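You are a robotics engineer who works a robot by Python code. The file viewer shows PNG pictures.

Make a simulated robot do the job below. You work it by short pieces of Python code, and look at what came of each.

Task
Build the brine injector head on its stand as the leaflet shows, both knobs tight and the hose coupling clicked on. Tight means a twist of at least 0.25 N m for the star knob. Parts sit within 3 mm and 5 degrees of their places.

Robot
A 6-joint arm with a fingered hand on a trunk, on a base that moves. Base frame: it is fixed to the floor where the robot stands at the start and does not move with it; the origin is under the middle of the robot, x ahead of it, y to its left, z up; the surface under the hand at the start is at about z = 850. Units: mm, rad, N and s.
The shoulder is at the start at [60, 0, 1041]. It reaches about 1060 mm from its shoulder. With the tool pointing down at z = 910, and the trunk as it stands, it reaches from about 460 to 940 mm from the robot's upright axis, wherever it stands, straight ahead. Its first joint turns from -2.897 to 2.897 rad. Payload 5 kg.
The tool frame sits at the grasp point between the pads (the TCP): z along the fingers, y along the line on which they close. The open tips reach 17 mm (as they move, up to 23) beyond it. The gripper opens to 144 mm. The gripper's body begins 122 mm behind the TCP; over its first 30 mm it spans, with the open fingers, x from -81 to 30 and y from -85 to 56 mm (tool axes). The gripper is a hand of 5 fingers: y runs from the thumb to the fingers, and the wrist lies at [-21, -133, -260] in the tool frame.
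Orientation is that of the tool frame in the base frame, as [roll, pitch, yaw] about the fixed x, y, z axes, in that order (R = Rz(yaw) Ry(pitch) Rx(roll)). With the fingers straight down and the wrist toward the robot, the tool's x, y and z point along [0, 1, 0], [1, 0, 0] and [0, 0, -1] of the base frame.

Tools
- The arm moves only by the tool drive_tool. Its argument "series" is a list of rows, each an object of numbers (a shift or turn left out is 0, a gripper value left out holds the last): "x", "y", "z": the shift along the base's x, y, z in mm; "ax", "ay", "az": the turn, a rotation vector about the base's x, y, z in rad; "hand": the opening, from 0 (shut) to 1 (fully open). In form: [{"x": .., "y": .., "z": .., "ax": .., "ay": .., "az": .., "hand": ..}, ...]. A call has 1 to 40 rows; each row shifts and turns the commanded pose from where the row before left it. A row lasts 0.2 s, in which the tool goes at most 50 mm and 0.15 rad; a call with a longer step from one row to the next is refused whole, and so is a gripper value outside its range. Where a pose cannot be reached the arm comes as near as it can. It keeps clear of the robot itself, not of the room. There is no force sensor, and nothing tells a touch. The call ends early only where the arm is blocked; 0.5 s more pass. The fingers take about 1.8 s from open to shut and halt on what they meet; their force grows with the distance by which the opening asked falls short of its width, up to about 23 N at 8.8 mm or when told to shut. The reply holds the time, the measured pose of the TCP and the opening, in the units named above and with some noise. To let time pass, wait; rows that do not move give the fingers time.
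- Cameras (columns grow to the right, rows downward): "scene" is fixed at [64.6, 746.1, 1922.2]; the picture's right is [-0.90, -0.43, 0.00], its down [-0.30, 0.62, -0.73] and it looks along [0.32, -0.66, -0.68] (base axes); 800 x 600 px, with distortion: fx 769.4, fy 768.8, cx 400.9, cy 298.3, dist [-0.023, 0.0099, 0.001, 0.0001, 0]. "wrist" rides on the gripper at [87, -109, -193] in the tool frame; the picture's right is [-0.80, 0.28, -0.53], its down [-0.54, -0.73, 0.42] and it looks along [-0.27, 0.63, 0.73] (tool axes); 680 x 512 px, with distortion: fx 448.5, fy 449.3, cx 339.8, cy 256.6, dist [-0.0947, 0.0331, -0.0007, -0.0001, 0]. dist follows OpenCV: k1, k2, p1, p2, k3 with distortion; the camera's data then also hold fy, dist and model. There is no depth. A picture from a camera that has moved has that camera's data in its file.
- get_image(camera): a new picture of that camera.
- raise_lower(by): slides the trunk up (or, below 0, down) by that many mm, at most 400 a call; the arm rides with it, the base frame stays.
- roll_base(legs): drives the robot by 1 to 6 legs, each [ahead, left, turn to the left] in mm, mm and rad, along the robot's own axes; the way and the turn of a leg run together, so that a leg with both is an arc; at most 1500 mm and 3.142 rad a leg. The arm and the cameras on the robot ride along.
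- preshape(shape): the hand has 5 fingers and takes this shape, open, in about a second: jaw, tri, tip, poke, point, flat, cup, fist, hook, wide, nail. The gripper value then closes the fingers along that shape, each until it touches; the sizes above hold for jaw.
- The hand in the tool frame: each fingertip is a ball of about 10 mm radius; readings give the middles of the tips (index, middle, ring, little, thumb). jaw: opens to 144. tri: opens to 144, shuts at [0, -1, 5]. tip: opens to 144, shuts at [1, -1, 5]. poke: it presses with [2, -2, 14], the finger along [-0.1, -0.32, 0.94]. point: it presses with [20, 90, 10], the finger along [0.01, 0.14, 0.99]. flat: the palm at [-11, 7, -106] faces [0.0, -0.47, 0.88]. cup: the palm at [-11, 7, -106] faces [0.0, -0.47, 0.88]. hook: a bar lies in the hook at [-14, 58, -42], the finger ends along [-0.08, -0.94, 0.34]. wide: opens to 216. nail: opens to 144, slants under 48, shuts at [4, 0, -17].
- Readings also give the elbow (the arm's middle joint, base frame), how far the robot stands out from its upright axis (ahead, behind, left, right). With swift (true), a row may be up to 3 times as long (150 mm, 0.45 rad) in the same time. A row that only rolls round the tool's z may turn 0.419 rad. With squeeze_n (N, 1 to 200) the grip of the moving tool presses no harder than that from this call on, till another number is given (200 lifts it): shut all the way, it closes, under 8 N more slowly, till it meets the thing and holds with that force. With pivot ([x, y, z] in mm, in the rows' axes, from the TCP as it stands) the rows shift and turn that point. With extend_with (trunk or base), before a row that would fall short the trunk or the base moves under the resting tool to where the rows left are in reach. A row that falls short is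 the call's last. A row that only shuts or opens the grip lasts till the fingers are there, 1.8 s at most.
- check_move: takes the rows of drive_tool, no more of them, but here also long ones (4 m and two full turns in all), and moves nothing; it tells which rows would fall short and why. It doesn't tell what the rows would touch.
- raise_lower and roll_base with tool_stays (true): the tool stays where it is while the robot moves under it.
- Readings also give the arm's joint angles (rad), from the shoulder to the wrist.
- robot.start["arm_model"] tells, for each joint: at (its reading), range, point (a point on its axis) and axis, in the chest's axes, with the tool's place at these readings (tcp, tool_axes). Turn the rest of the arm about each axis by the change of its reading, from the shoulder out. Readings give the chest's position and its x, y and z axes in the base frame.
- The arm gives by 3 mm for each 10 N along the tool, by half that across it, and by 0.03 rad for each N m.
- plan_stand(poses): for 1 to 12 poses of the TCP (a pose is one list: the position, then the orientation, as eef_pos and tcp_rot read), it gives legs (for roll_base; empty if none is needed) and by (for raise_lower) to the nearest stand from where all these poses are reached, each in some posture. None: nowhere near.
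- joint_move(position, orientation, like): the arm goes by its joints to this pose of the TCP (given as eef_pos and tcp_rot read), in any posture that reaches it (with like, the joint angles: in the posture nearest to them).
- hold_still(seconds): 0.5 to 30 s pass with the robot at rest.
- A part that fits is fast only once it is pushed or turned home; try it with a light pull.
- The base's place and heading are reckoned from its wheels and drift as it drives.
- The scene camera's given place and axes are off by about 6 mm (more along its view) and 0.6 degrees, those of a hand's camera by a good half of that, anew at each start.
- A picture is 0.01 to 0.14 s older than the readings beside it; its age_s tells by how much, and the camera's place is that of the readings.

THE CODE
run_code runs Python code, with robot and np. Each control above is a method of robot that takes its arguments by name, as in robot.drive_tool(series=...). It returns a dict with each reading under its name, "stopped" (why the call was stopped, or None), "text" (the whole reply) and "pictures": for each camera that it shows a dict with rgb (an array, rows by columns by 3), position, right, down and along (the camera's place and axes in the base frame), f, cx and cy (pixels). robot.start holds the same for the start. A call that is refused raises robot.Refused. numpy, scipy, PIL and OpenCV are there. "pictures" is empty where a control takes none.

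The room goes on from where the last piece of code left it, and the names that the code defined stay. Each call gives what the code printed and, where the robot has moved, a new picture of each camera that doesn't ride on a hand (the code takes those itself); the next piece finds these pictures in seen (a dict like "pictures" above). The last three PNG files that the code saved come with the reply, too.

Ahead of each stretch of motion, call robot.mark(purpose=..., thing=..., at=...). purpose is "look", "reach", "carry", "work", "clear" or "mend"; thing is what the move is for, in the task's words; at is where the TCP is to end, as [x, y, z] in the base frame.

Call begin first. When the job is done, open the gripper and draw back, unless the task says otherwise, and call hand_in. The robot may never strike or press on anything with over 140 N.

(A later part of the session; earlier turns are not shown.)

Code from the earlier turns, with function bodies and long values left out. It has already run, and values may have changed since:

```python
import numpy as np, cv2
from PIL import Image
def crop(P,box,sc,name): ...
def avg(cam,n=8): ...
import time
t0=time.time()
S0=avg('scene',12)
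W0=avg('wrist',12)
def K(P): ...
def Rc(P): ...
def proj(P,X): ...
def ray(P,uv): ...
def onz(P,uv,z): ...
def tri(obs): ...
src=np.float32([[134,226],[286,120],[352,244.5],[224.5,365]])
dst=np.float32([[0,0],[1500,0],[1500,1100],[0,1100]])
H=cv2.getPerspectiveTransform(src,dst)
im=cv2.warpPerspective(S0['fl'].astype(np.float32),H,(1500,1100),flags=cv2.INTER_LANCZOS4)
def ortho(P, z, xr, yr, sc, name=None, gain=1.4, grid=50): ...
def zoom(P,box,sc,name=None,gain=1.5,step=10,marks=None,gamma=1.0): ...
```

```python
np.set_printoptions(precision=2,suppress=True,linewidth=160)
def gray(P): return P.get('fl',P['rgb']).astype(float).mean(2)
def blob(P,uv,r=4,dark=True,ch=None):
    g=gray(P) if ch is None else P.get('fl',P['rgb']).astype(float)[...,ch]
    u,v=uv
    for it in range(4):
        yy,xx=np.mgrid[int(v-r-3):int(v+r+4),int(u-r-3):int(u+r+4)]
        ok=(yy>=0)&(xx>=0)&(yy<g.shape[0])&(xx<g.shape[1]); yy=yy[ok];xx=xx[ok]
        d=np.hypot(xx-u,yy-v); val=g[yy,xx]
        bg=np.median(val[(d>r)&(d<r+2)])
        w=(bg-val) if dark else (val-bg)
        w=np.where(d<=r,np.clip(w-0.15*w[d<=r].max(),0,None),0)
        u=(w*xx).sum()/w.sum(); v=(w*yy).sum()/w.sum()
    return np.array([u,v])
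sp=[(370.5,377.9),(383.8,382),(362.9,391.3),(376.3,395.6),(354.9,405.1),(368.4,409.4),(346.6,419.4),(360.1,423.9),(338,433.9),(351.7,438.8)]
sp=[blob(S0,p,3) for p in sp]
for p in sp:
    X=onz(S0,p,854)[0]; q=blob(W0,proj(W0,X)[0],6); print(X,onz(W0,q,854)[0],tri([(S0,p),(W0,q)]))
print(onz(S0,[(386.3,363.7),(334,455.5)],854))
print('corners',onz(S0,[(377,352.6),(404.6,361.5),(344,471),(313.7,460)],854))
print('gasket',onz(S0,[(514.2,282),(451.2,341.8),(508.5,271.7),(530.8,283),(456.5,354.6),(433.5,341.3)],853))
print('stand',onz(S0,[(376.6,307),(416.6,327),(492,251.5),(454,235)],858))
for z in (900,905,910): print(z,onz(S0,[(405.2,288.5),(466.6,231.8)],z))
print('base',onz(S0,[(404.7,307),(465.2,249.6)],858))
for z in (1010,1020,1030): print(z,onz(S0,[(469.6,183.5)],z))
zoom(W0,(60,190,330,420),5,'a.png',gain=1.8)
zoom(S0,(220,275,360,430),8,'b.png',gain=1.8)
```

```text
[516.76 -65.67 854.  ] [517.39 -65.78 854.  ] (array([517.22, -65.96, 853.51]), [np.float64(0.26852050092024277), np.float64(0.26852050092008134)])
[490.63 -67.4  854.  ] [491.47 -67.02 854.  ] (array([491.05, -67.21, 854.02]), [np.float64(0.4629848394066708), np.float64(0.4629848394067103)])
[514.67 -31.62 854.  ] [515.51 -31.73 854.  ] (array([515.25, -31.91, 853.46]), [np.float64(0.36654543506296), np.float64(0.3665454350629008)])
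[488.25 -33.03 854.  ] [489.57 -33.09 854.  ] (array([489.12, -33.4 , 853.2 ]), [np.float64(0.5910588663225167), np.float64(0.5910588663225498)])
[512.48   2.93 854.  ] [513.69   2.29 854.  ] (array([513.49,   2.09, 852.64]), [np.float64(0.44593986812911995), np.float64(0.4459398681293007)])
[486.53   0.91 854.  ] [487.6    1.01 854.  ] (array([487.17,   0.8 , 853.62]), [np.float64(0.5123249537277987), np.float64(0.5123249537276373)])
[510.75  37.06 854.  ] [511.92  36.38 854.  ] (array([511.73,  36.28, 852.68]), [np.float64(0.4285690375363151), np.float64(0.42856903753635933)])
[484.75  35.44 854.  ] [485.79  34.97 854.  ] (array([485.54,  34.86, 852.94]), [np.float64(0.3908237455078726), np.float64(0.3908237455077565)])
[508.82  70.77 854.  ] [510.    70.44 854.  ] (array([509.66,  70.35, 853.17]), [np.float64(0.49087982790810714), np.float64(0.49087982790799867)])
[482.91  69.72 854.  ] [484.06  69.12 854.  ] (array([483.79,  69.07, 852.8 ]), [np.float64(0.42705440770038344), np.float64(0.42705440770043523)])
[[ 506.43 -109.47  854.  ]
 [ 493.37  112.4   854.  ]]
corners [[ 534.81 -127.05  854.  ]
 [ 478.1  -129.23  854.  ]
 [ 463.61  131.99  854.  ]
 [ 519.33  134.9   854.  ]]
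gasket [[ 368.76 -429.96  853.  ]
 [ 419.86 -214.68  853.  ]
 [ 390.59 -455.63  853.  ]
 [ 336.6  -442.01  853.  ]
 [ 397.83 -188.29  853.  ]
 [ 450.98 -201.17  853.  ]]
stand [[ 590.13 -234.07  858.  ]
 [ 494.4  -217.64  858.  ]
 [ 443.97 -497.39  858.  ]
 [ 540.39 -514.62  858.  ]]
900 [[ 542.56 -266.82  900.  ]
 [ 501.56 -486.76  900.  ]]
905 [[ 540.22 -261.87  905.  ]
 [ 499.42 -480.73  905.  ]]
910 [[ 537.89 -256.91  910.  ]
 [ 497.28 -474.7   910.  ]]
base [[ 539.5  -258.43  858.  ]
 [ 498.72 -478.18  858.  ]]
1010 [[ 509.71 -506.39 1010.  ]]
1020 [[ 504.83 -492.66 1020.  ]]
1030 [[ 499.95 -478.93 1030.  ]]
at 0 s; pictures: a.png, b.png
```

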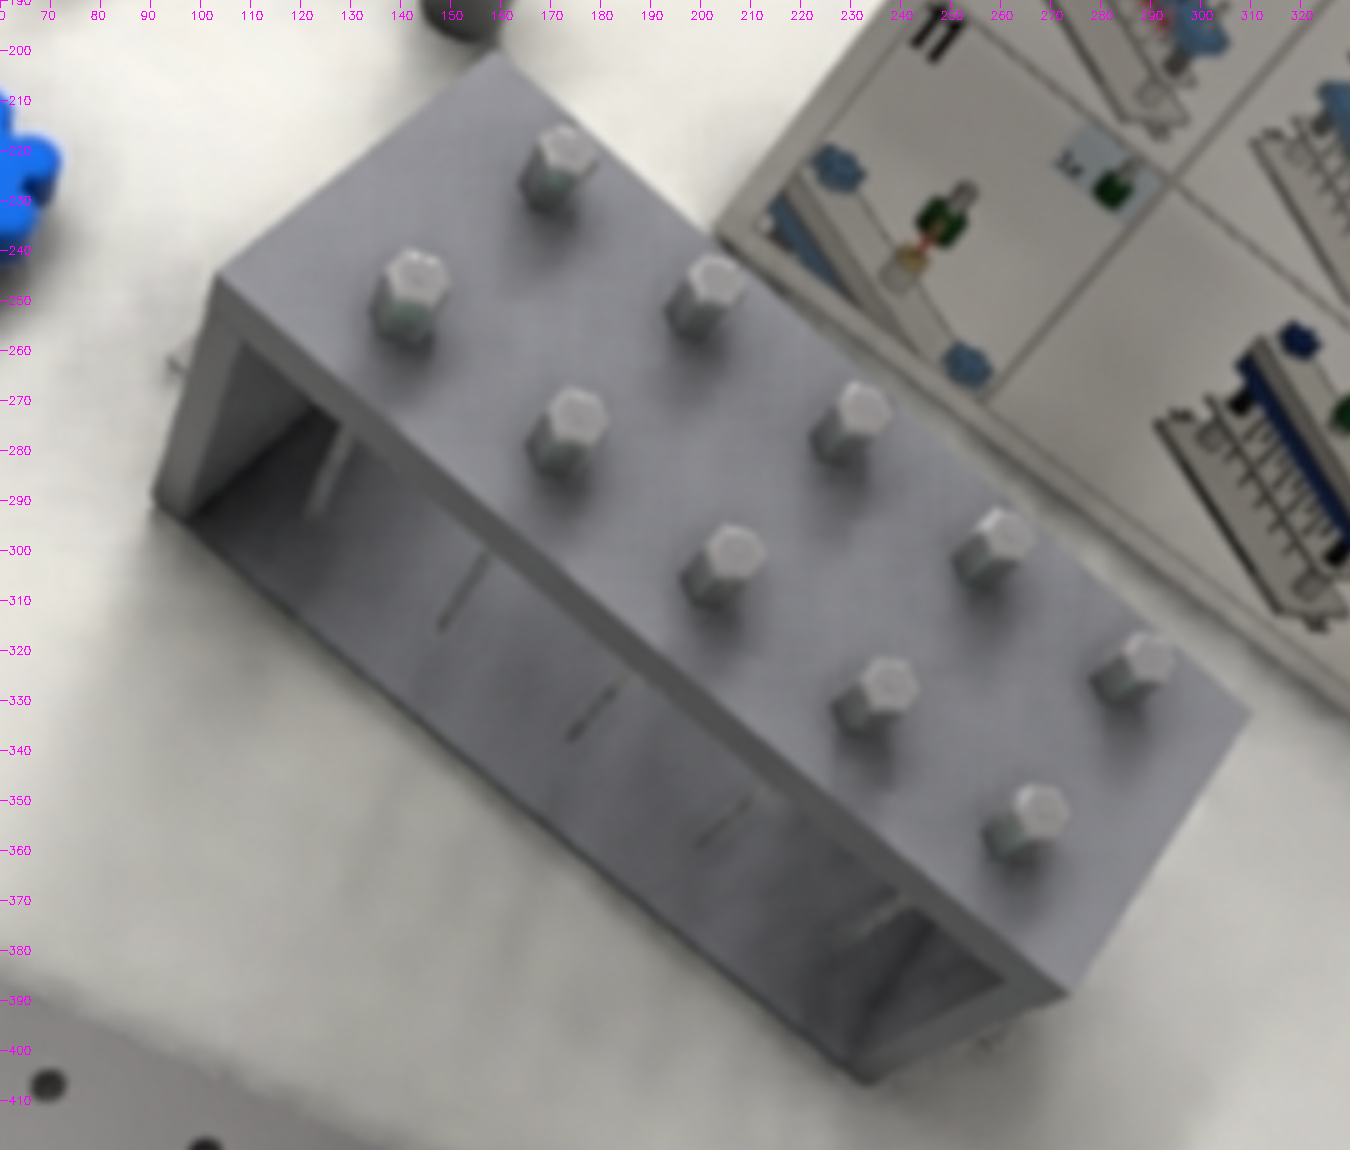

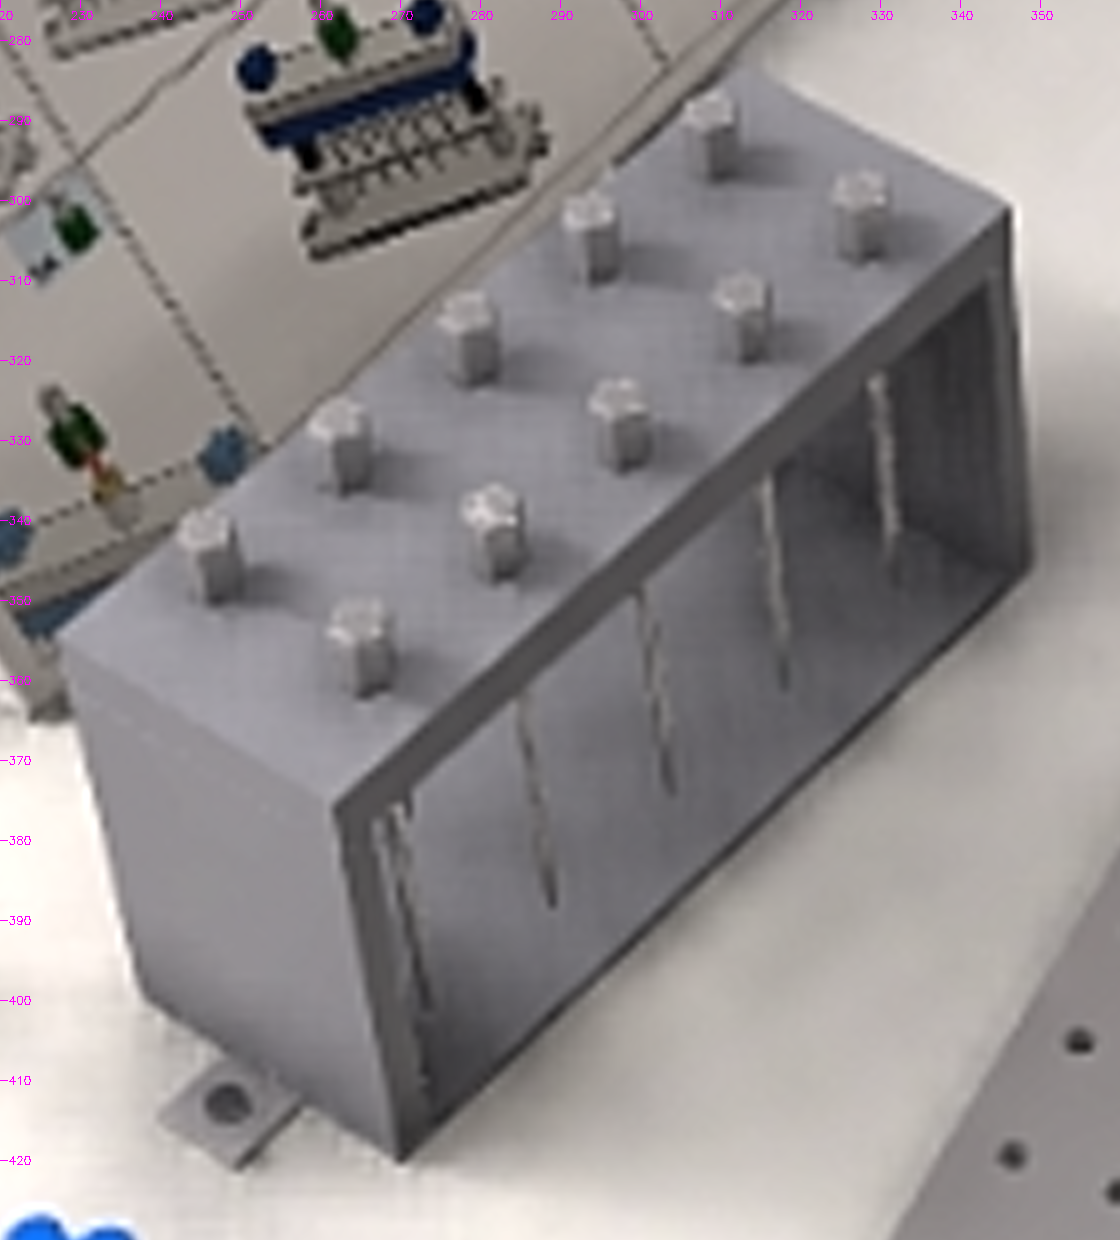

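```python
sh=[(245.7,341.3),(262.2,327.3),(278.2,313.8),(293.5,301.2),(308.5,288.7),(264.6,352.8),(281.5,338.3),(297.3,324.7),(312.7,311.4),(327.6,298.7)]
wh=[(173.2,219.8),(203.2,245.5),(233,271.3),(261.4,296.5),(289.8,321.5),(143.7,245.3),(175.5,273),(207,300.4),(237.8,326.6),(268.2,352.2)]
heads=[]
for a,b in zip(sh,wh):
    X,e=tri([(S0,a),(W0,b)]); heads.append(X); print(X,np.round(e,2))
print('rack corners',tri([(S0,(227.3,354.6)),(W0,(159.3,199.7))]),tri([(S0,(261.8,375.6)),(W0,(103.5,244.3))]),tri([(S0,(346.5,300.8)),(W0,(274,388.7))]))
print('tips',tri([(S0,(289.3,388.5)),(W0,(148,316))]),tri([(S0,(304,374.5)),(W0,(173.5,338))]))
def tl(n,a,b): print(n,tri([(S0,a),(W0,b)]))
tl('knob1',blob(S0,(226.2,436.8),3.5),blob(W0,(51.3,222.5),5))
tl('knob2',blob(S0,(99,353),3.5),blob(W0,(220.5,108),4))
tl('spacer',blob(S0,(182.3,377.8),3.5),blob(W0,(161.5,170.5),4))
tl('yellow top',(170,428),(83,157))
tl('leaflet TL',(134,226),(343.7,56))
tl('leaflet BL',(224.5,365),(202.5,237))
print('green',onz(S0,[(259,501)],850),[onz(S0,[(254.7,483.3)],z) for z in (900,905,910)])
print('spacer2',onz(S0,[(367.5,233.3)],850),onz(S0,[(367,215.8)],900))
for z in (885,890,895): print('blue',z,onz(S0,[(545.3,228),(590,181)],z),'white',onz(S0,[(441.6,185.3),(491,144.3)],z))
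print('leaflet BR',onz(S0,[(352,245)],850))
```

```text
[688.77  52.48 984.74] [0.44 0.44]
[681.54  13.03 985.55] [0.49 0.49]
[674.39 -26.84 985.77] [0.39 0.39]
[666.98 -65.88 985.69] [0.2 0.2]
[ 659.42 -105.57  985.86] [0.07 0.07]
[646.24  60.31 983.88] [0.58 0.58]
[638.04  20.7  985.2 ] [0.61 0.61]
[630.86 -18.97 984.82] [0.37 0.37]
[623.1  -58.03 985.82] [0.36 0.36]
[615.63 -97.38 986.11] [0.41 0.41]
rack corners (array([712.  ,  78.21, 966.43]), [np.float64(0.914625365430682), np.float64(0.914625365430791)]) (array([633.46,  92.52, 966.26]), [np.float64(0.7550728576299222), np.float64(0.7550728576295904)]) (array([ 592.71, -123.99,  967.59]), [np.float64(0.23255506733736328), np.float64(0.23255506733752696)])
tips (array([638.4 ,  20.29, 853.99]), [np.float64(0.8235331754597018), np.float64(0.82353317545942)]) (array([630.27, -18.79, 855.74]), [np.float64(0.33890296309537354), np.float64(0.3389029630952437)])
knob1 (array([669.34, 168.47, 871.67]), [np.float64(0.6497589297611732), np.float64(0.6497589297611902)])
knob2 (array([995.48, 111.92, 870.31]), [np.float64(0.4935025500468548), np.float64(0.4935025500471195)])
spacer (array([800.26, 109.4 , 895.35]), [np.float64(0.4160089287759183), np.float64(0.4160089287759275)])
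yellow top (array([764.73, 195.74, 873.94]), [np.float64(1.5134716133013817), np.float64(1.5134716133012587)])
leaflet TL (array([ 930.73,    2.31, 1112.44]), [np.float64(0.7263693050551313), np.float64(0.7263693050546379)])
leaflet BL (array([781.8 ,  18.42, 845.48]), [np.float64(0.17707681064144518), np.float64(0.17707681064103578)])
green [[559.89 238.21 850.  ]] [array([[560.16, 238.35, 900.  ]]), array([[557.74, 240.83, 905.  ]]), array([[555.31, 243.31, 910.  ]])]
spacer2 [[ 721.11 -445.64  850.  ]] [[ 720.11 -444.53  900.  ]]
blue 885 [[ 357.83 -592.24  885.  ]
 [ 318.35 -811.66  885.  ]] white [[ 627.03 -642.68  885.  ]
 [ 586.63 -861.38  885.  ]]
blue 890 [[ 356.42 -585.79  890.  ]
 [ 317.13 -804.15  890.  ]] white [[ 624.32 -635.98  890.  ]
 [ 584.12 -853.63  890.  ]]
blue 895 [[ 355.   -579.34  895.  ]
 [ 315.91 -796.64  895.  ]] white [[ 621.6  -629.29  895.  ]
 [ 581.6  -845.88  895.  ]]
leaflet BR [[ 732.7  -394.01  850.  ]]
at 0 s; pictures: none, as the robot has not moved
```

```python
from scipy.spatial.transform import Rotation as Ro, Slerp
R0=np.array([[0,1,0],[1,0,0],[0,0,-1.]])  # columns tool x,y,z
def Rz(d): return Ro.from_euler('z',d,degrees=True).as_matrix()
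def Rx(d): return Ro.from_euler('x',d,degrees=True).as_matrix()
def Ry(d): return Ro.from_euler('y',d,degrees=True).as_matrix()
def Rof(r): return Ro.from_euler('xyz',r['tcp_rot']).as_matrix()
def rpy(R): return Ro.from_matrix(R).as_euler('xyz').tolist()
ST={'p':np.array(robot.start['eef_pos']),'R':R0.copy(),'h':1.0,'last':robot.start}
def show(r):
    ST['last']=r
    p=np.array(r['eef_pos']); dR=Ro.from_matrix(Rof(r)@ST['R'].T).as_rotvec()
    print('t',r['t'],'pos',p,'err',p-ST['p'],'rot err mrad',np.round(dR*1000,1),'w',r['width'],'stop',r['stopped'])
    print('  tips',r['fingertips'],'q',r['joint angles'])
def mkrows(wps,v=35,w=0.11,p=None,R=None,h=None,ease=True,rad=40):
    # wps: list of (p,R,h); None keeps. corners are rounded
    p=ST['p'].copy() if p is None else p; R=ST['R'].copy() if R is None else R; h=ST['h'] if h is None else h
    Ps=[p];Rs=[R];Hs=[h]
    for wp in wps:
        wp=list(wp)+[None]*(3-len(wp))
        Ps.append(Ps[-1] if wp[0] is None else np.array(wp[0],float)); Rs.append(Rs[-1] if wp[1] is None else wp[1]); Hs.append(Hs[-1] if wp[2] is None else wp[2])
    d=[max(np.linalg.norm(Ps[i+1]-Ps[i])/v,Ro.from_matrix(Rs[i+1]@Rs[i].T).magnitude()/w,1e-3) for i in range(len(wps))]
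    T=np.r_[0,np.cumsum(d)]; tot=T[-1]
    sl=Slerp(T,Ro.from_matrix(np.array(Rs))); Pa=np.array(Ps)
    def pos(s):
        q=np.array([np.interp(s,T,Pa[:,k]) for k in range(3)])
        for i in range(1,len(T)-1):
            b=min(rad/v,d[i-1]/2,d[i]/2)
            if b>1e-6 and abs(s-T[i])<b:
                v0=(Pa[i]-Pa[i-1])/d[i-1]; v1=(Pa[i+1]-Pa[i])/d[i]; u=(s-T[i]+b)/(2*b)
                q=(1-u)**2*(Pa[i]-v0*b)+2*u*(1-u)*Pa[i]+u*u*(Pa[i]+v1*b)
        return q
    if ease and tot>1.2:
        n=int(np.ceil(tot+1.2)); sp=np.ones(n); sp[0]=sp[-1]=0.4
    else:
        n=max(1,int(np.ceil(tot-1e-6))); sp=np.ones(n)
    ss=np.minimum(np.cumsum(sp)/sp.sum()*tot,tot)
    rows=[];pp=p;RR=R
    for s in ss:
        q=pos(s); Q=sl(s).as_matrix(); dp=q-pp; dr=Ro.from_matrix(Q@RR.T).as_rotvec()
        row=dict(x=float(dp[0]),y=float(dp[1]),z=float(dp[2]),ax=float(dr[0]),ay=float(dr[1]),az=float(dr[2]))
        if any(abs(x-h)>1e-9 for x in Hs): row['hand']=float(np.clip(np.interp(s,T,Hs),0,1))
        rows.append(row); pp=q;RR=Q
    return rows,Ps[-1],Rs[-1],Hs[-1]
def chk(wps,**k):
    rows,_,_,_=mkrows(wps,**k); r=robot.check_move(series=rows[:40]); print(len(rows),r['text'][:600]); return r
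def go(wps,v=35,w=0.11,ease=True,rad=40,**kw):
    rows,p,R,h=mkrows(wps,v,w,ease=ease,rad=rad)
    for i in range(0,len(rows),40):
        r=robot.drive_tool(series=rows[i:i+40],**kw)
        if r['stopped']: break
    ST['p'],ST['R'],ST['h']=p,R,h
    show(r)
    if r['stopped']: print(r['text'])
    return r
def grip(h,n=None):
    kw={} if n is None else dict(squeeze_n=n)
    r=robot.drive_tool(series=[dict(hand=float(h))],**kw); ST['h']=h; show(r); return r
VIEWS={'W0':W0}
def shot(cam='wrist',n=4,name=None):
    L=[robot.get_image(camera=cam)['pictures'][cam] for i in range(n)]
    P=dict(L[-1]); P['fl']=np.mean([l['rgb'].astype(np.float32) for l in L],0); P['rgb']=P['fl'].round().astype(np.uint8)
    for k in ('position','right','down','along'): P[k]=np.mean([l[k] for l in L],0)
    P['sd']=np.std([l['position'] for l in L],0); P['r']=ST['last']; P['cmd']=(ST['p'].copy(),ST['R'].copy())
    if name: VIEWS[name]=P
    return P
def full(P,name,sc=1.5,gain=1.6,marks=None): zoom(P,(0,0,P['rgb'].shape[1],P['rgb'].shape[0]),sc,name,gain=gain,step=50,marks=marks)
Rp=Rz(3.37)@R0
chk([([500,1.5,980],Rp,0.55),([500,1.5,865],Rp)])
robot.mark(purpose='reach',thing='guide plate',at=[500,1.5,870])
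r=robot.preshape(shape='tri'); show(r)
r=go([([502,0,1000],Rp,0.55)])
W1=shot(name='W1'); print(W1['sd'],W1['position']); full(W1,'a.png')
S1=shot('scene',8)
im=cv2.warpPerspective(S1['fl'].astype(np.float32),H,(1500,1100),flags=cv2.INTER_LANCZOS4)
Image.fromarray(np.clip(im*2.0,0,255).astype(np.uint8)[80:780,850:]).save('b.png')
```

```text
12 every row is in reach
fingertips at the last pose, as now bent (base frame): [[580.0, 15.0, 861.0], [582.0, -10.0, 860.0], [585.0, -32.0, 866.0], [583.0, -55.0, 892.0], [417.0, -3.0, 863.0]]
t 0.9 pos [ 534.1  -69.6 1200.6] err [-0.1 -0.1  0.2] rot err mrad [-0.  -0.6 -1.8] w 143.6 stop None
  tips [[12.8, 81.1, 5.4], [-13.0, 81.7, 6.2], [-36.9, -10.4, -76.1], [-52.3, -13.7, -81.1], [-0.2, -82.8, 3.1]] q [0.26, -0.264, 0.0, 1.761, -0.148, 1.199, -0.634]
t 3.1 pos [ 502.1   -1.5 1000.3] err [ 0.1 -1.5  0.3] rot err mrad [-5.1  2.3  0.4] w 78.3 stop None
  tips [[13.0, 48.5, 6.3], [-12.2, 49.6, 5.6], [-35.3, -9.6, -79.3], [-51.2, -11.9, -87.1], [0.2, -48.9, 4.1]] q [0.096, -0.339, 0.0, 2.314, 0.016, 0.618, -0.435]
[0. 0. 0.] [ 387.7   81.4 1193.2]
at 3 s; pictures: scene, a.png, b.png
```

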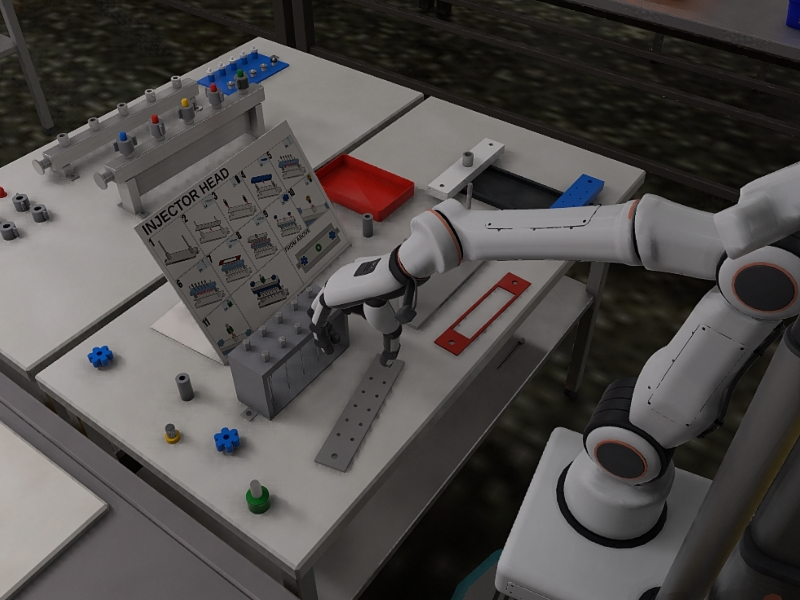

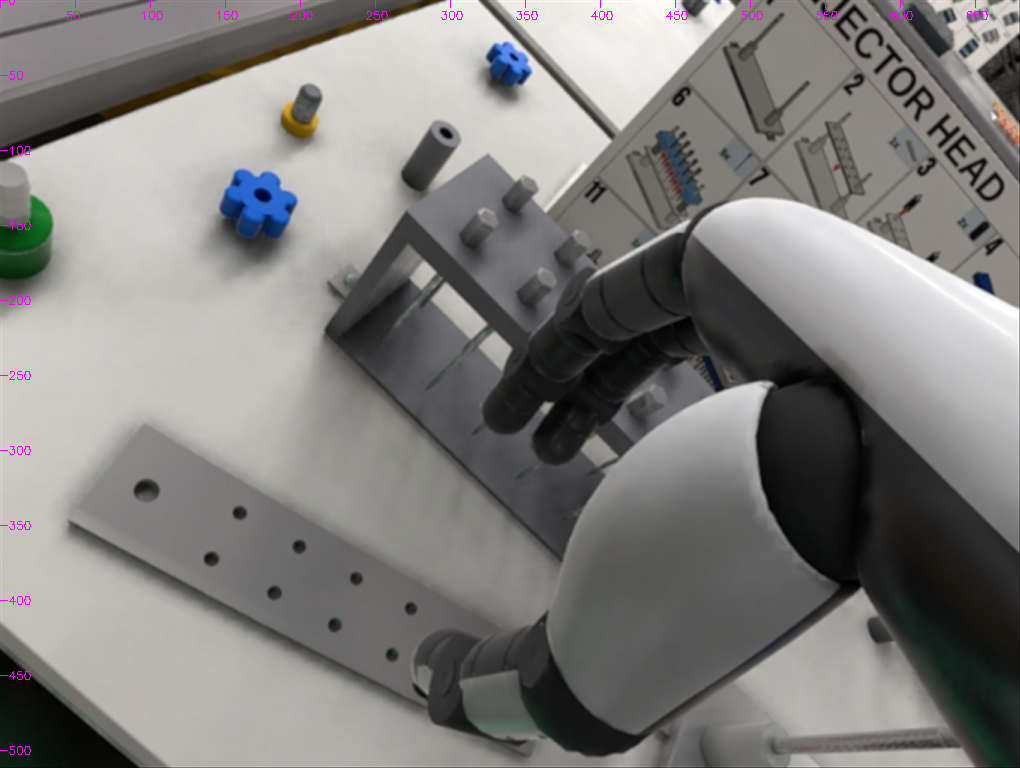

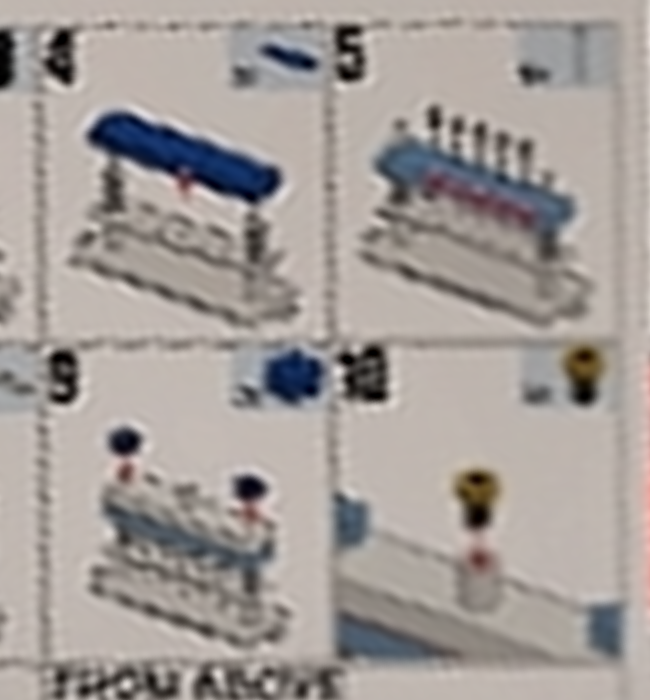

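```python
VIEWS['S0']=S0; W0['r']=robot.start
OBS=[]
def ob(v,f,uv):
    global OBS
    OBS=[o for o in OBS if not(o[0]==v and o[1]==f)]; OBS.append((v,f,np.array(uv,float)))
for i,p in enumerate(sp):
    ob('S0','ph%d'%i,p); X=onz(S0,p,853)[0]; ob('W0','ph%d'%i,blob(W0,proj(W0,X)[0],6))
    if i>=2:
        q=blob(W1,proj(W1,X)[0],7); ob('W1','ph%d'%i,q); print(i,q,proj(W1,X)[0],onz(W1,q,853))
for i in range(10): ob('S0','nh%d'%i,sh[i]); ob('W0','nh%d'%i,wh[i])
for n,a,b,c,rr in [('k1',(226.2,436.8),(51.3,222.5),(174.5,130),7),('k2',(99,353),(220.5,108),(343,39),4.5),('sp1',(182.3,377.8),(161.5,170.5),(297.5,88),5.5)]:
    ob('S0',n,blob(S0,a,3.5)); ob('W0',n,blob(W0,b,4.5)); ob('W1',n,blob(W1,c,rr))
zoom(W1,(180,20,420,240),5.5,'a.png',gain=1.8,marks=[o[2] for o in OBS if o[0]=='W1'])
zoom(W1,(230,230,420,500),4.5,'b.png',gain=2.5)
zoom(W1,(30,270,230,420),5,'c.png',gain=1.8)
```

```text
2 [273.48 405.36] [274.78 406.07] [[515.07 -31.14 853.  ]]
3 [260.91 436.2 ] [262.11 437.31] [[488.94 -32.51 853.  ]]
4 [237.06 385.39] [237.91 386.27] [[513.17   3.14 853.  ]]
5 [222.71 416.31] [224.24 417.39] [[487.06   1.62 853.  ]]
6 [199.15 364.01] [200.   364.97] [[511.48  37.3  853.  ]]
7 [182.5  394.77] [183.76 395.76] [[485.31  35.92 853.  ]]
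8 [159.45 341.64] [160.75 342.92] [[509.55  71.45 853.  ]]
9 [140.5  372.19] [141.68 372.98] [[483.36  70.07 853.  ]]
at 3 s; pictures: a.png, b.png, c.png
```

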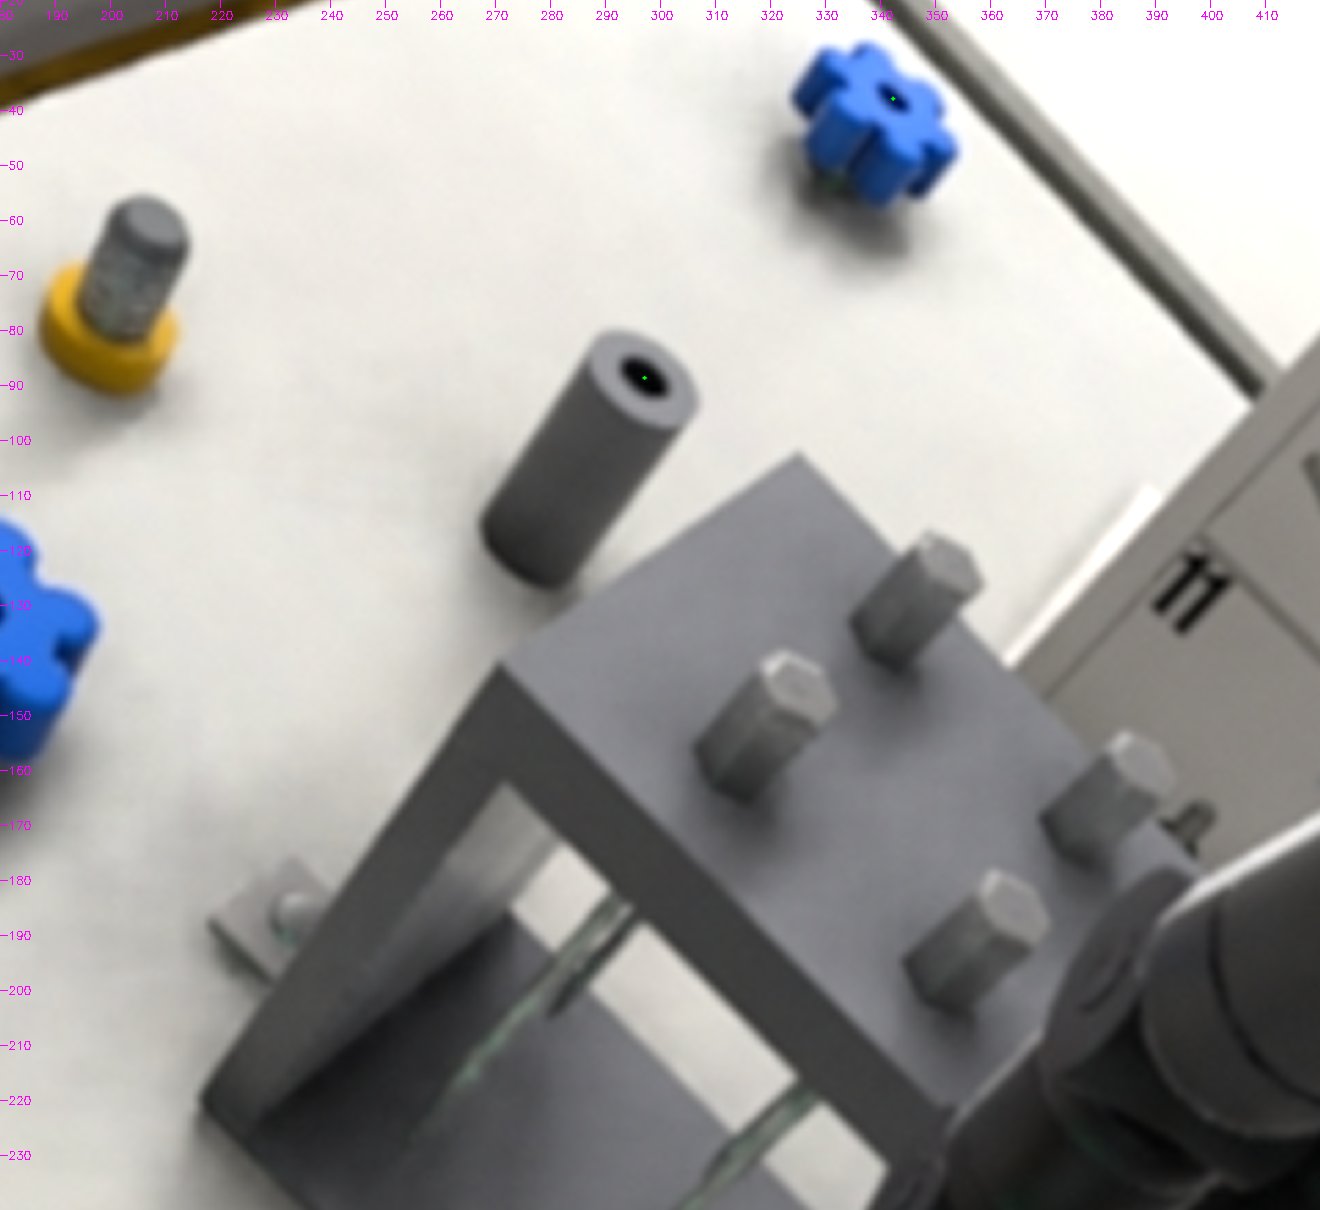

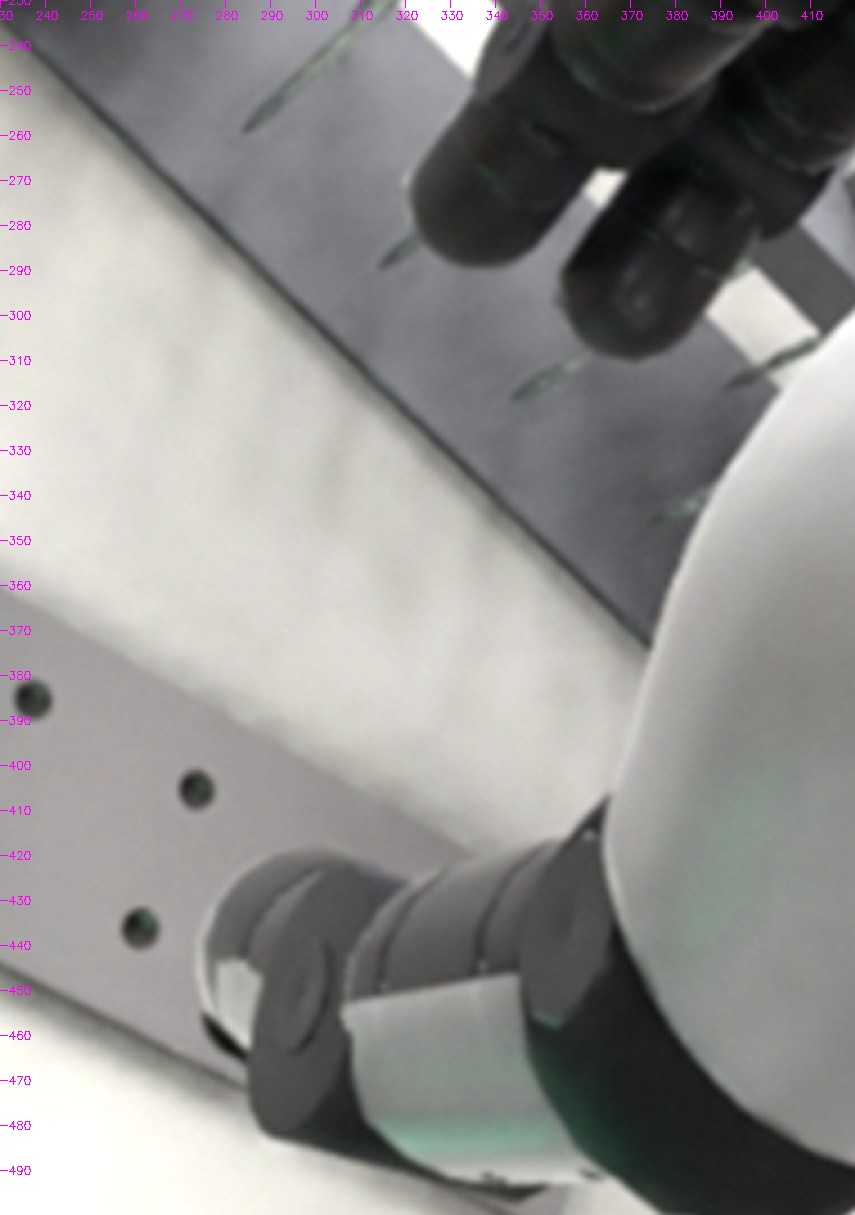

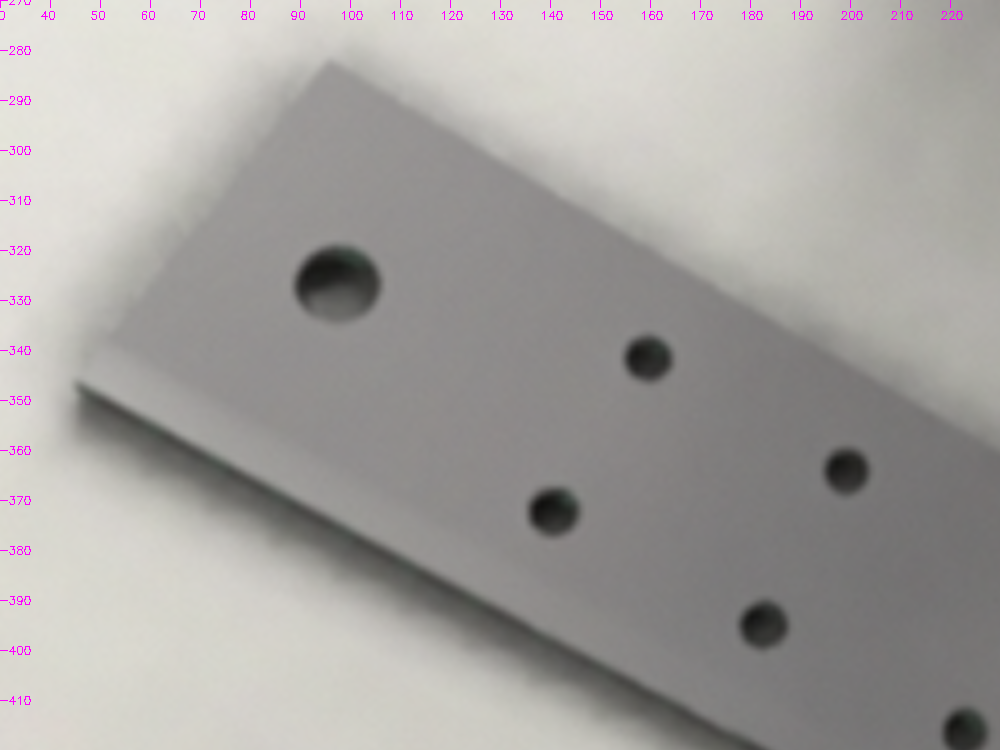

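```python
from scipy.optimize import least_squares
ob('W1','nh0',(352.7,122.7)); ob('W1','nh5',(325,145)); ob('W1','nh6',(364.2,185.7)); ob('W1','nh1',(387.3,159.2))
ob('S0','rc0',(227.3,354.6)); ob('W0','rc0',(159.3,199.7)); ob('W1','rc0',(325.2,102.3))
ob('S0','rc1',(261.8,375.6)); ob('W0','rc1',(103.5,244.3)); ob('W1','rc1',(271,140.3))
ob('S0','rc2',(346.5,300.8)); ob('W0','rc2',(274,388.7))
ob('S0','pL',(334,455.5)); ob('W1','pL',(97.6,326.8))
CAL={'w':np.zeros(6),'s':np.zeros(6)}
def corr(P,x=None):
    isS=P['rgb'].shape[1]==800
    if x is None: x=CAL['s'] if isS else CAL['w']
    Q=dict(P); R=Rc(P).T; u,_,vt=np.linalg.svd(R); R=u@vt   # columns cam axes
    Q['position']=P['position']+R@x[:3]; Rn=R@Ro.from_rotvec(x[3:6]/1000).as_matrix()
    if len(x)>6:
        Q['position']=Q['position']+x[6:9]; Rn=Ro.from_rotvec(x[9:12]/1000).as_matrix()@Rn
    Q['right'],Q['down'],Q['along']=Rn.T; return Q
def fproj(P,X):
    c=(np.atleast_2d(X)-P['position'])@Rc(P).T; n=c[:,:2]/c[:,2:]; r2=(n**2).sum(1); k1,k2,p1,p2,k3=P['dist']; f=1+k1*r2+k2*r2**2
    return np.c_[(n[:,0]*f+2*p1*n[:,0]*n[:,1]+p2*(r2+2*n[:,0]**2))*P['f']+P['cx'],(n[:,1]*f+p1*(r2+2*n[:,1]**2)+2*p2*n[:,0]*n[:,1])*P['fy']+P['cy']]
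FIX=[]  # (view, world point, uv, sigma px)
PRI=[]  # functions of feature dict -> residuals
FE={}
def ba(verbose=True,sp_=0.3,sr=1.0):
    global FE
    fs=sorted({o[1] for o in OBS}); fs=[f for f in fs if sum(o[1]==f for o in OBS)>=2]
    ob_=[o for o in OBS if o[1] in fs]; vs=sorted({o[0] for o in ob_}|{o[0] for o in FIX}); wv=[v for v in vs if v[0]=='W']
    X0=[tri([(corr(VIEWS[o[0]]),o[2]) for o in ob_ if o[1]==f])[0] for f in fs]
    idx={v:(np.array([fs.index(o[1]) for o in ob_ if o[0]==v],int),np.array([o[2] for o in ob_ if o[0]==v]).reshape(-1,2)) for v in vs}
    def cams(x):
        return {v:(corr(VIEWS[v],x[6:12]) if v[0]=='S' else corr(VIEWS[v],np.r_[x[:6],x[12+6*wv.index(v):18+6*wv.index(v)]])) for v in vs}
    n0=12+6*len(wv)
    def res(x,det=False):
        C=cams(x); X=x[n0:].reshape(-1,3); out=[];D={}
        for v in vs:
            if len(idx[v][0]):
                e=fproj(C[v],X[idx[v][0]])-idx[v][1]; D[v]=e; out.append(e.ravel()/0.3)
        for v,Xw,uv,sg in FIX: e=(fproj(C[v],Xw)[0]-uv); out.append(e/sg); D.setdefault('fix',[]).append(e)
        out+= [x[:3]/2.5,x[3:6]/5,x[6:9]/5,x[9:12]/8]
        y=x[12:n0].reshape(-1,6); out+=[y[:,:3].ravel()/sp_,y[:,3:].ravel()/sr]
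        F=dict(zip(fs,X))
        for p in PRI: out.append(np.atleast_1d(p(F)))
        return D if det else np.concatenate(out)
    s=least_squares(res,np.r_[CAL['w'],CAL['s'],np.zeros(n0-12),np.ravel(X0)],loss='soft_l1',f_scale=2)
    x=s.x; CAL['w']=x[:6].copy(); CAL['s']=x[6:12].copy(); FE=dict(zip(fs,x[n0:].reshape(-1,3))); CAL['views']=cams(x)
    sd=np.sqrt(np.diag(np.linalg.inv(s.jac.T@s.jac)))
    print('w',x[:6],'+-',sd[:6]); print('s',x[6:12],'+-',sd[6:12])
    if verbose:
        D=res(x,True)
        for v in vs:
            if v in D: print(v,'rms %.2f max %.2f'%(np.sqrt((D[v]**2).mean()),np.abs(D[v]).max()),fs[idx[v][0][np.abs(D[v]).max(1).argmax()]], x[12+6*wv.index(v):18+6*wv.index(v)] if v in wv else '')
        if 'fix' in D: print('fix',np.round(D['fix'],1).tolist())
def t2w(r,q): return np.array(r['eef_pos'])+Rof(r)@np.array(q,float)
for t in W1['r']['fingertips']: print(proj(W1,t2w(W1['r'],t)))
ba()
for f in FE: print(f,FE[f])
for P in (W0,W1): print(Rof(P['r']).T@(P['position']-P['r']['eef_pos']), (Rof(P['r']).T@Rc(P).T).T.round(4).tolist())
```

```text
[[337.13 273.75]]
[[371.36 293.95]]
[[502.58 360.64]]
[[543.93 378.72]]
[[301.96 442.73]]
w [-0.67  0.85 -0.17 -1.11 -3.42 -2.53] +- [2.38 2.35 2.35 3.48 2.84 2.98]
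s [-1.64 -4.02  0.51 -4.13  1.88 -1.17] +- [3.87 4.01 3.23 3.25 3.44 3.02]
S0 rms 0.10 max 0.27 nh1 
W0 rms 0.08 max 0.27 nh6 [-0.11  0.06  0.05  0.86 -0.08  0.11]
W1 rms 0.07 max 0.24 nh0 [ 0.1  -0.06 -0.06 -0.85  0.16 -0.  ]
k1 [666.21 169.89 872.05]
k2 [990.87 114.19 870.44]
nh0 [686.04  53.67 984.75]
nh1 [679.42  14.48 984.39]
nh2 [671.87 -25.26 985.54]
nh3 [664.46 -64.21 985.39]
nh4 [ 656.85 -103.83  985.5 ]
nh5 [643.62  61.67 984.24]
nh6 [635.79  21.92 984.65]
nh7 [628.45 -17.5  984.66]
nh8 [620.78 -56.49 985.63]
nh9 [613.42 -95.76 985.9 ]
pL [491.77 112.97 853.14]
ph0 [514.77 -64.51 853.42]
ph1 [488.74 -65.8  853.95]
ph2 [512.78 -30.49 853.38]
ph3 [486.82 -31.99 853.23]
ph4 [510.99   3.51 852.77]
ph5 [484.73   2.13 853.72]
ph6 [509.14  37.62 852.94]
ph7 [483.    36.17 853.23]
ph8 [507.01  71.65 853.4 ]
ph9 [481.12  70.24 853.  ]
rc0 [709.3   79.69 966.52]
rc1 [630.86  93.85 966.83]
rc2 [ 590.49 -122.36  967.33]
sp1 [796.67 111.24 895.63]
[  87.92 -109.07 -193.16] [[-0.7956, 0.2831, -0.5357], [-0.5426, -0.7263, 0.422], [-0.2696, 0.6263, 0.7315]]
[  88.56 -109.8  -193.06] [[-0.7969, 0.2822, -0.5341], [-0.5409, -0.7269, 0.423], [-0.2689, 0.6261, 0.7319]]
at 3 s; pictures: none, as the robot has not moved
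```

```python
FIX.append(('W1',t2w(W1['r'],W1['r']['fingertips'][0]),np.array([337,274.]),1.0))
FIX.append(('W1',t2w(W1['r'],W1['r']['fingertips'][1]),np.array([370.5,294.5]),1.0))
ba(False)
c=np.mean([FE['ph%d'%i] for i in range(10)],0); d=FE['ph8']+FE['ph9']-FE['ph0']-FE['ph1']; print(c,np.degrees(np.arctan2(-d[0],d[1])),np.linalg.norm(d)/8,np.linalg.norm(FE['pL']-c))
pc=c.copy()
r=go([([c[0],c[1],872],Rp,0.49)],v=30)
W2=shot(name='W2'); full(W2,'a.png')
S2=shot('scene',4); zoom(S2,(290,320,430,480),6,'b.png',gain=1.8)
```

```text
w [ 0.74 -0.3  -0.37 -0.16 -3.06 -2.73] +- [0.89 0.99 2.27 3.03 2.51 2.96]
s [-1.91 -4.68  0.45 -3.29  1.21 -0.93] +- [3.85 3.98 3.11 3.04 3.01 2.92]
[499.43   2.48 854.94] 3.260093332295216 34.06663108881686 110.25803535393815
t 5.0 pos [500.8   3.3 872.6] err [1.37 0.82 0.6 ] rot err mrad [-2.8 -2.8  1.4] w 70.2 stop None
  tips [[11.9, 44.9, 6.2], [-12.5, 45.3, 4.7], [-35.8, -10.3, -77.7], [-51.1, -11.4, -88.1], [-0.2, -47.0, 3.4]] q [0.082, -0.131, 0.0, 2.492, 0.503, 0.185, -0.703]
at 5 s; pictures: scene, a.png, b.png
```

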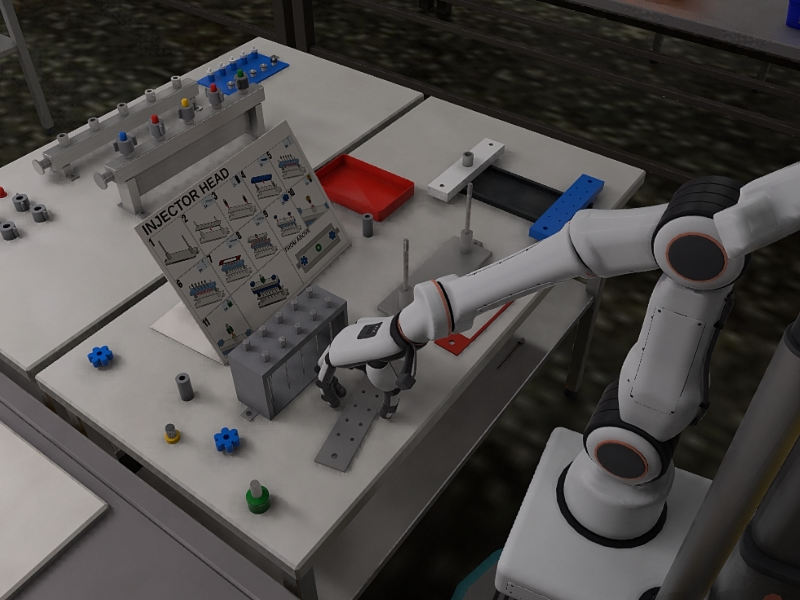

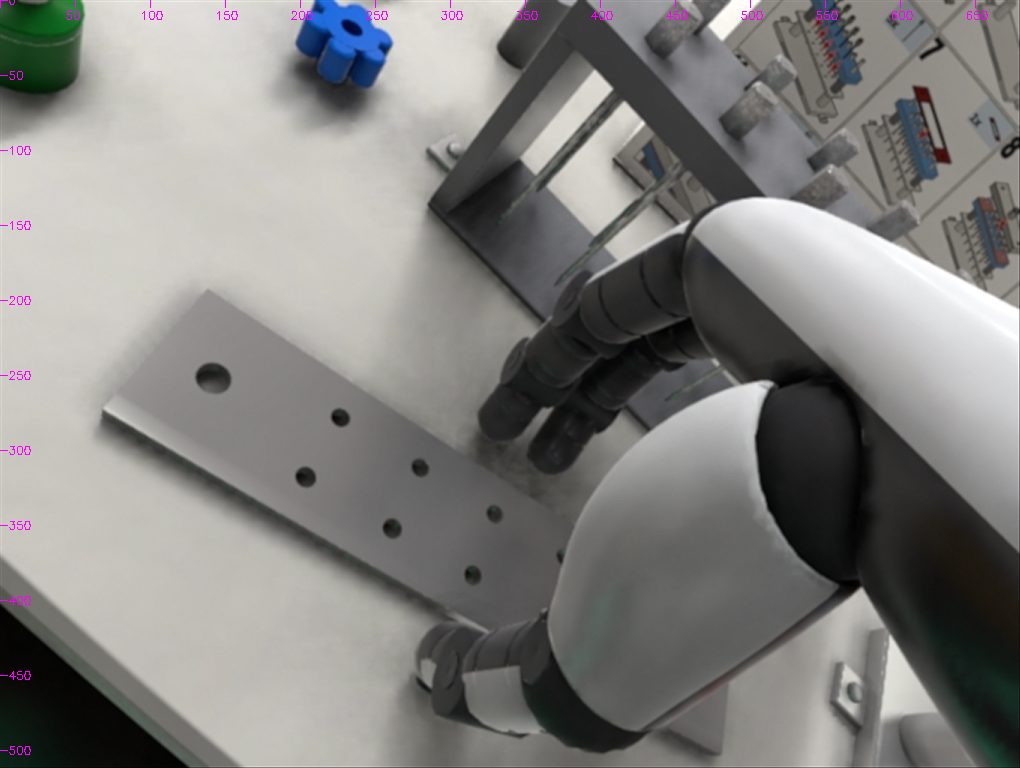

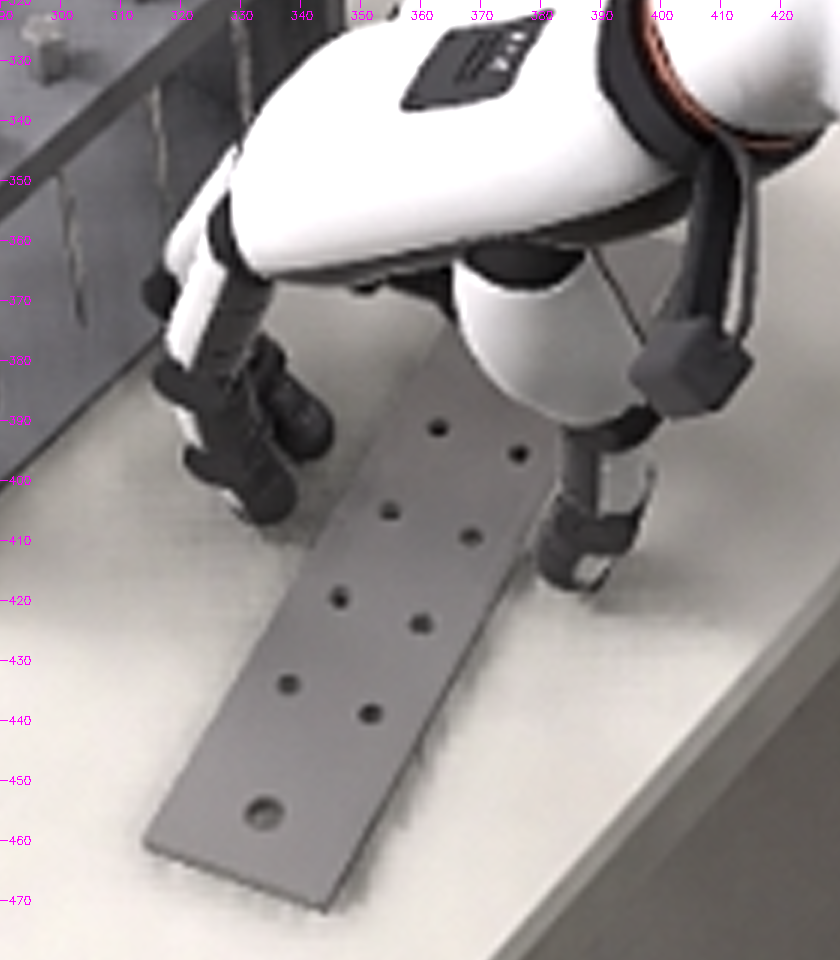

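```python
def auto(v,feats,r=7,tol=4):
    P=corr(VIEWS[v])
    for f in feats:
        q0=fproj(P,FE[f])[0]; q=blob(VIEWS[v],q0,r); 
        if np.linalg.norm(q-q0)<tol: ob(v,f,q)
        print(f,q,q-q0)
auto('W2',['ph%d'%i for i in range(4,10)],8.5); ob('W2','pL',(142,252)); auto('W2',['k1'],9)
VIEWS['S2']=S2
tp=W2['r']['fingertips']
for i,uv in ((0,(333.8,401.8)),(1,(340.2,391.3)),(4,(385.5,412.3))):
    print(fproj(corr(S0),t2w(W2['r'],tp[i])),uv); FIX.append(('S0',t2w(W2['r'],tp[i]),np.array(uv),1.0))
ba()
c=np.mean([FE['ph%d'%i] for i in range(10)],0); print(c,np.linalg.norm(FE['pL']-c))
zoom(W2,(55,180,200,320),7,'a.png',gain=1.8)
zoom(W2,(260,230,410,500),4.5,'b.png',gain=2.5,marks=[fproj(corr(W2),t2w(W2['r'],tp[i]))[0] for i in (0,1,4)])
```

```text
ph4 [329.28 342.49] [2.66 1.14]
ph5 [314.78 382.97] [2.51 0.99]
ph6 [279.59 311.59] [2.67 1.42]
ph7 [260.89 351.86] [2.74 1.34]
ph8 [226.51 278.3 ] [2.74 1.56]
ph9 [203.36 317.73] [3.13 1.37]
k1 [234.2   18.26] [2.17 0.61]
[[334.39 400.55]] (333.8, 401.8)
[[340.12 390.  ]] (340.2, 391.3)
[[385.15 410.29]] (385.5, 412.3)
w [-0.08 -0.78 -0.63 -0.63 -1.17 -5.76] +- [0.7  0.84 1.81 2.79 2.18 2.74]
s [-2.32 -2.11  2.63 -0.76  1.45 -3.08] +- [3.83 3.52 2.58 2.66 2.98 2.58]
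S0 rms 0.11 max 0.29 nh1 
W0 rms 0.08 max 0.23 nh6 [-0.12  0.15  0.03  1.08 -0.02  0.31]
W1 rms 0.08 max 0.20 nh1 [ 0.1  -0.41  0.01 -2.03 -0.13 -0.31]
W2 rms 0.07 max 0.13 ph5 [ 0.03  0.23 -0.02  0.37  0.19  0.16]
fix [[-0.7, 0.1], [-0.1, -0.0], [0.3, -0.7], [-0.3, -0.7], [-0.6, -1.3]]
[499.16   1.88 856.13] 109.99206338499157
at 5 s; pictures: a.png, b.png
```

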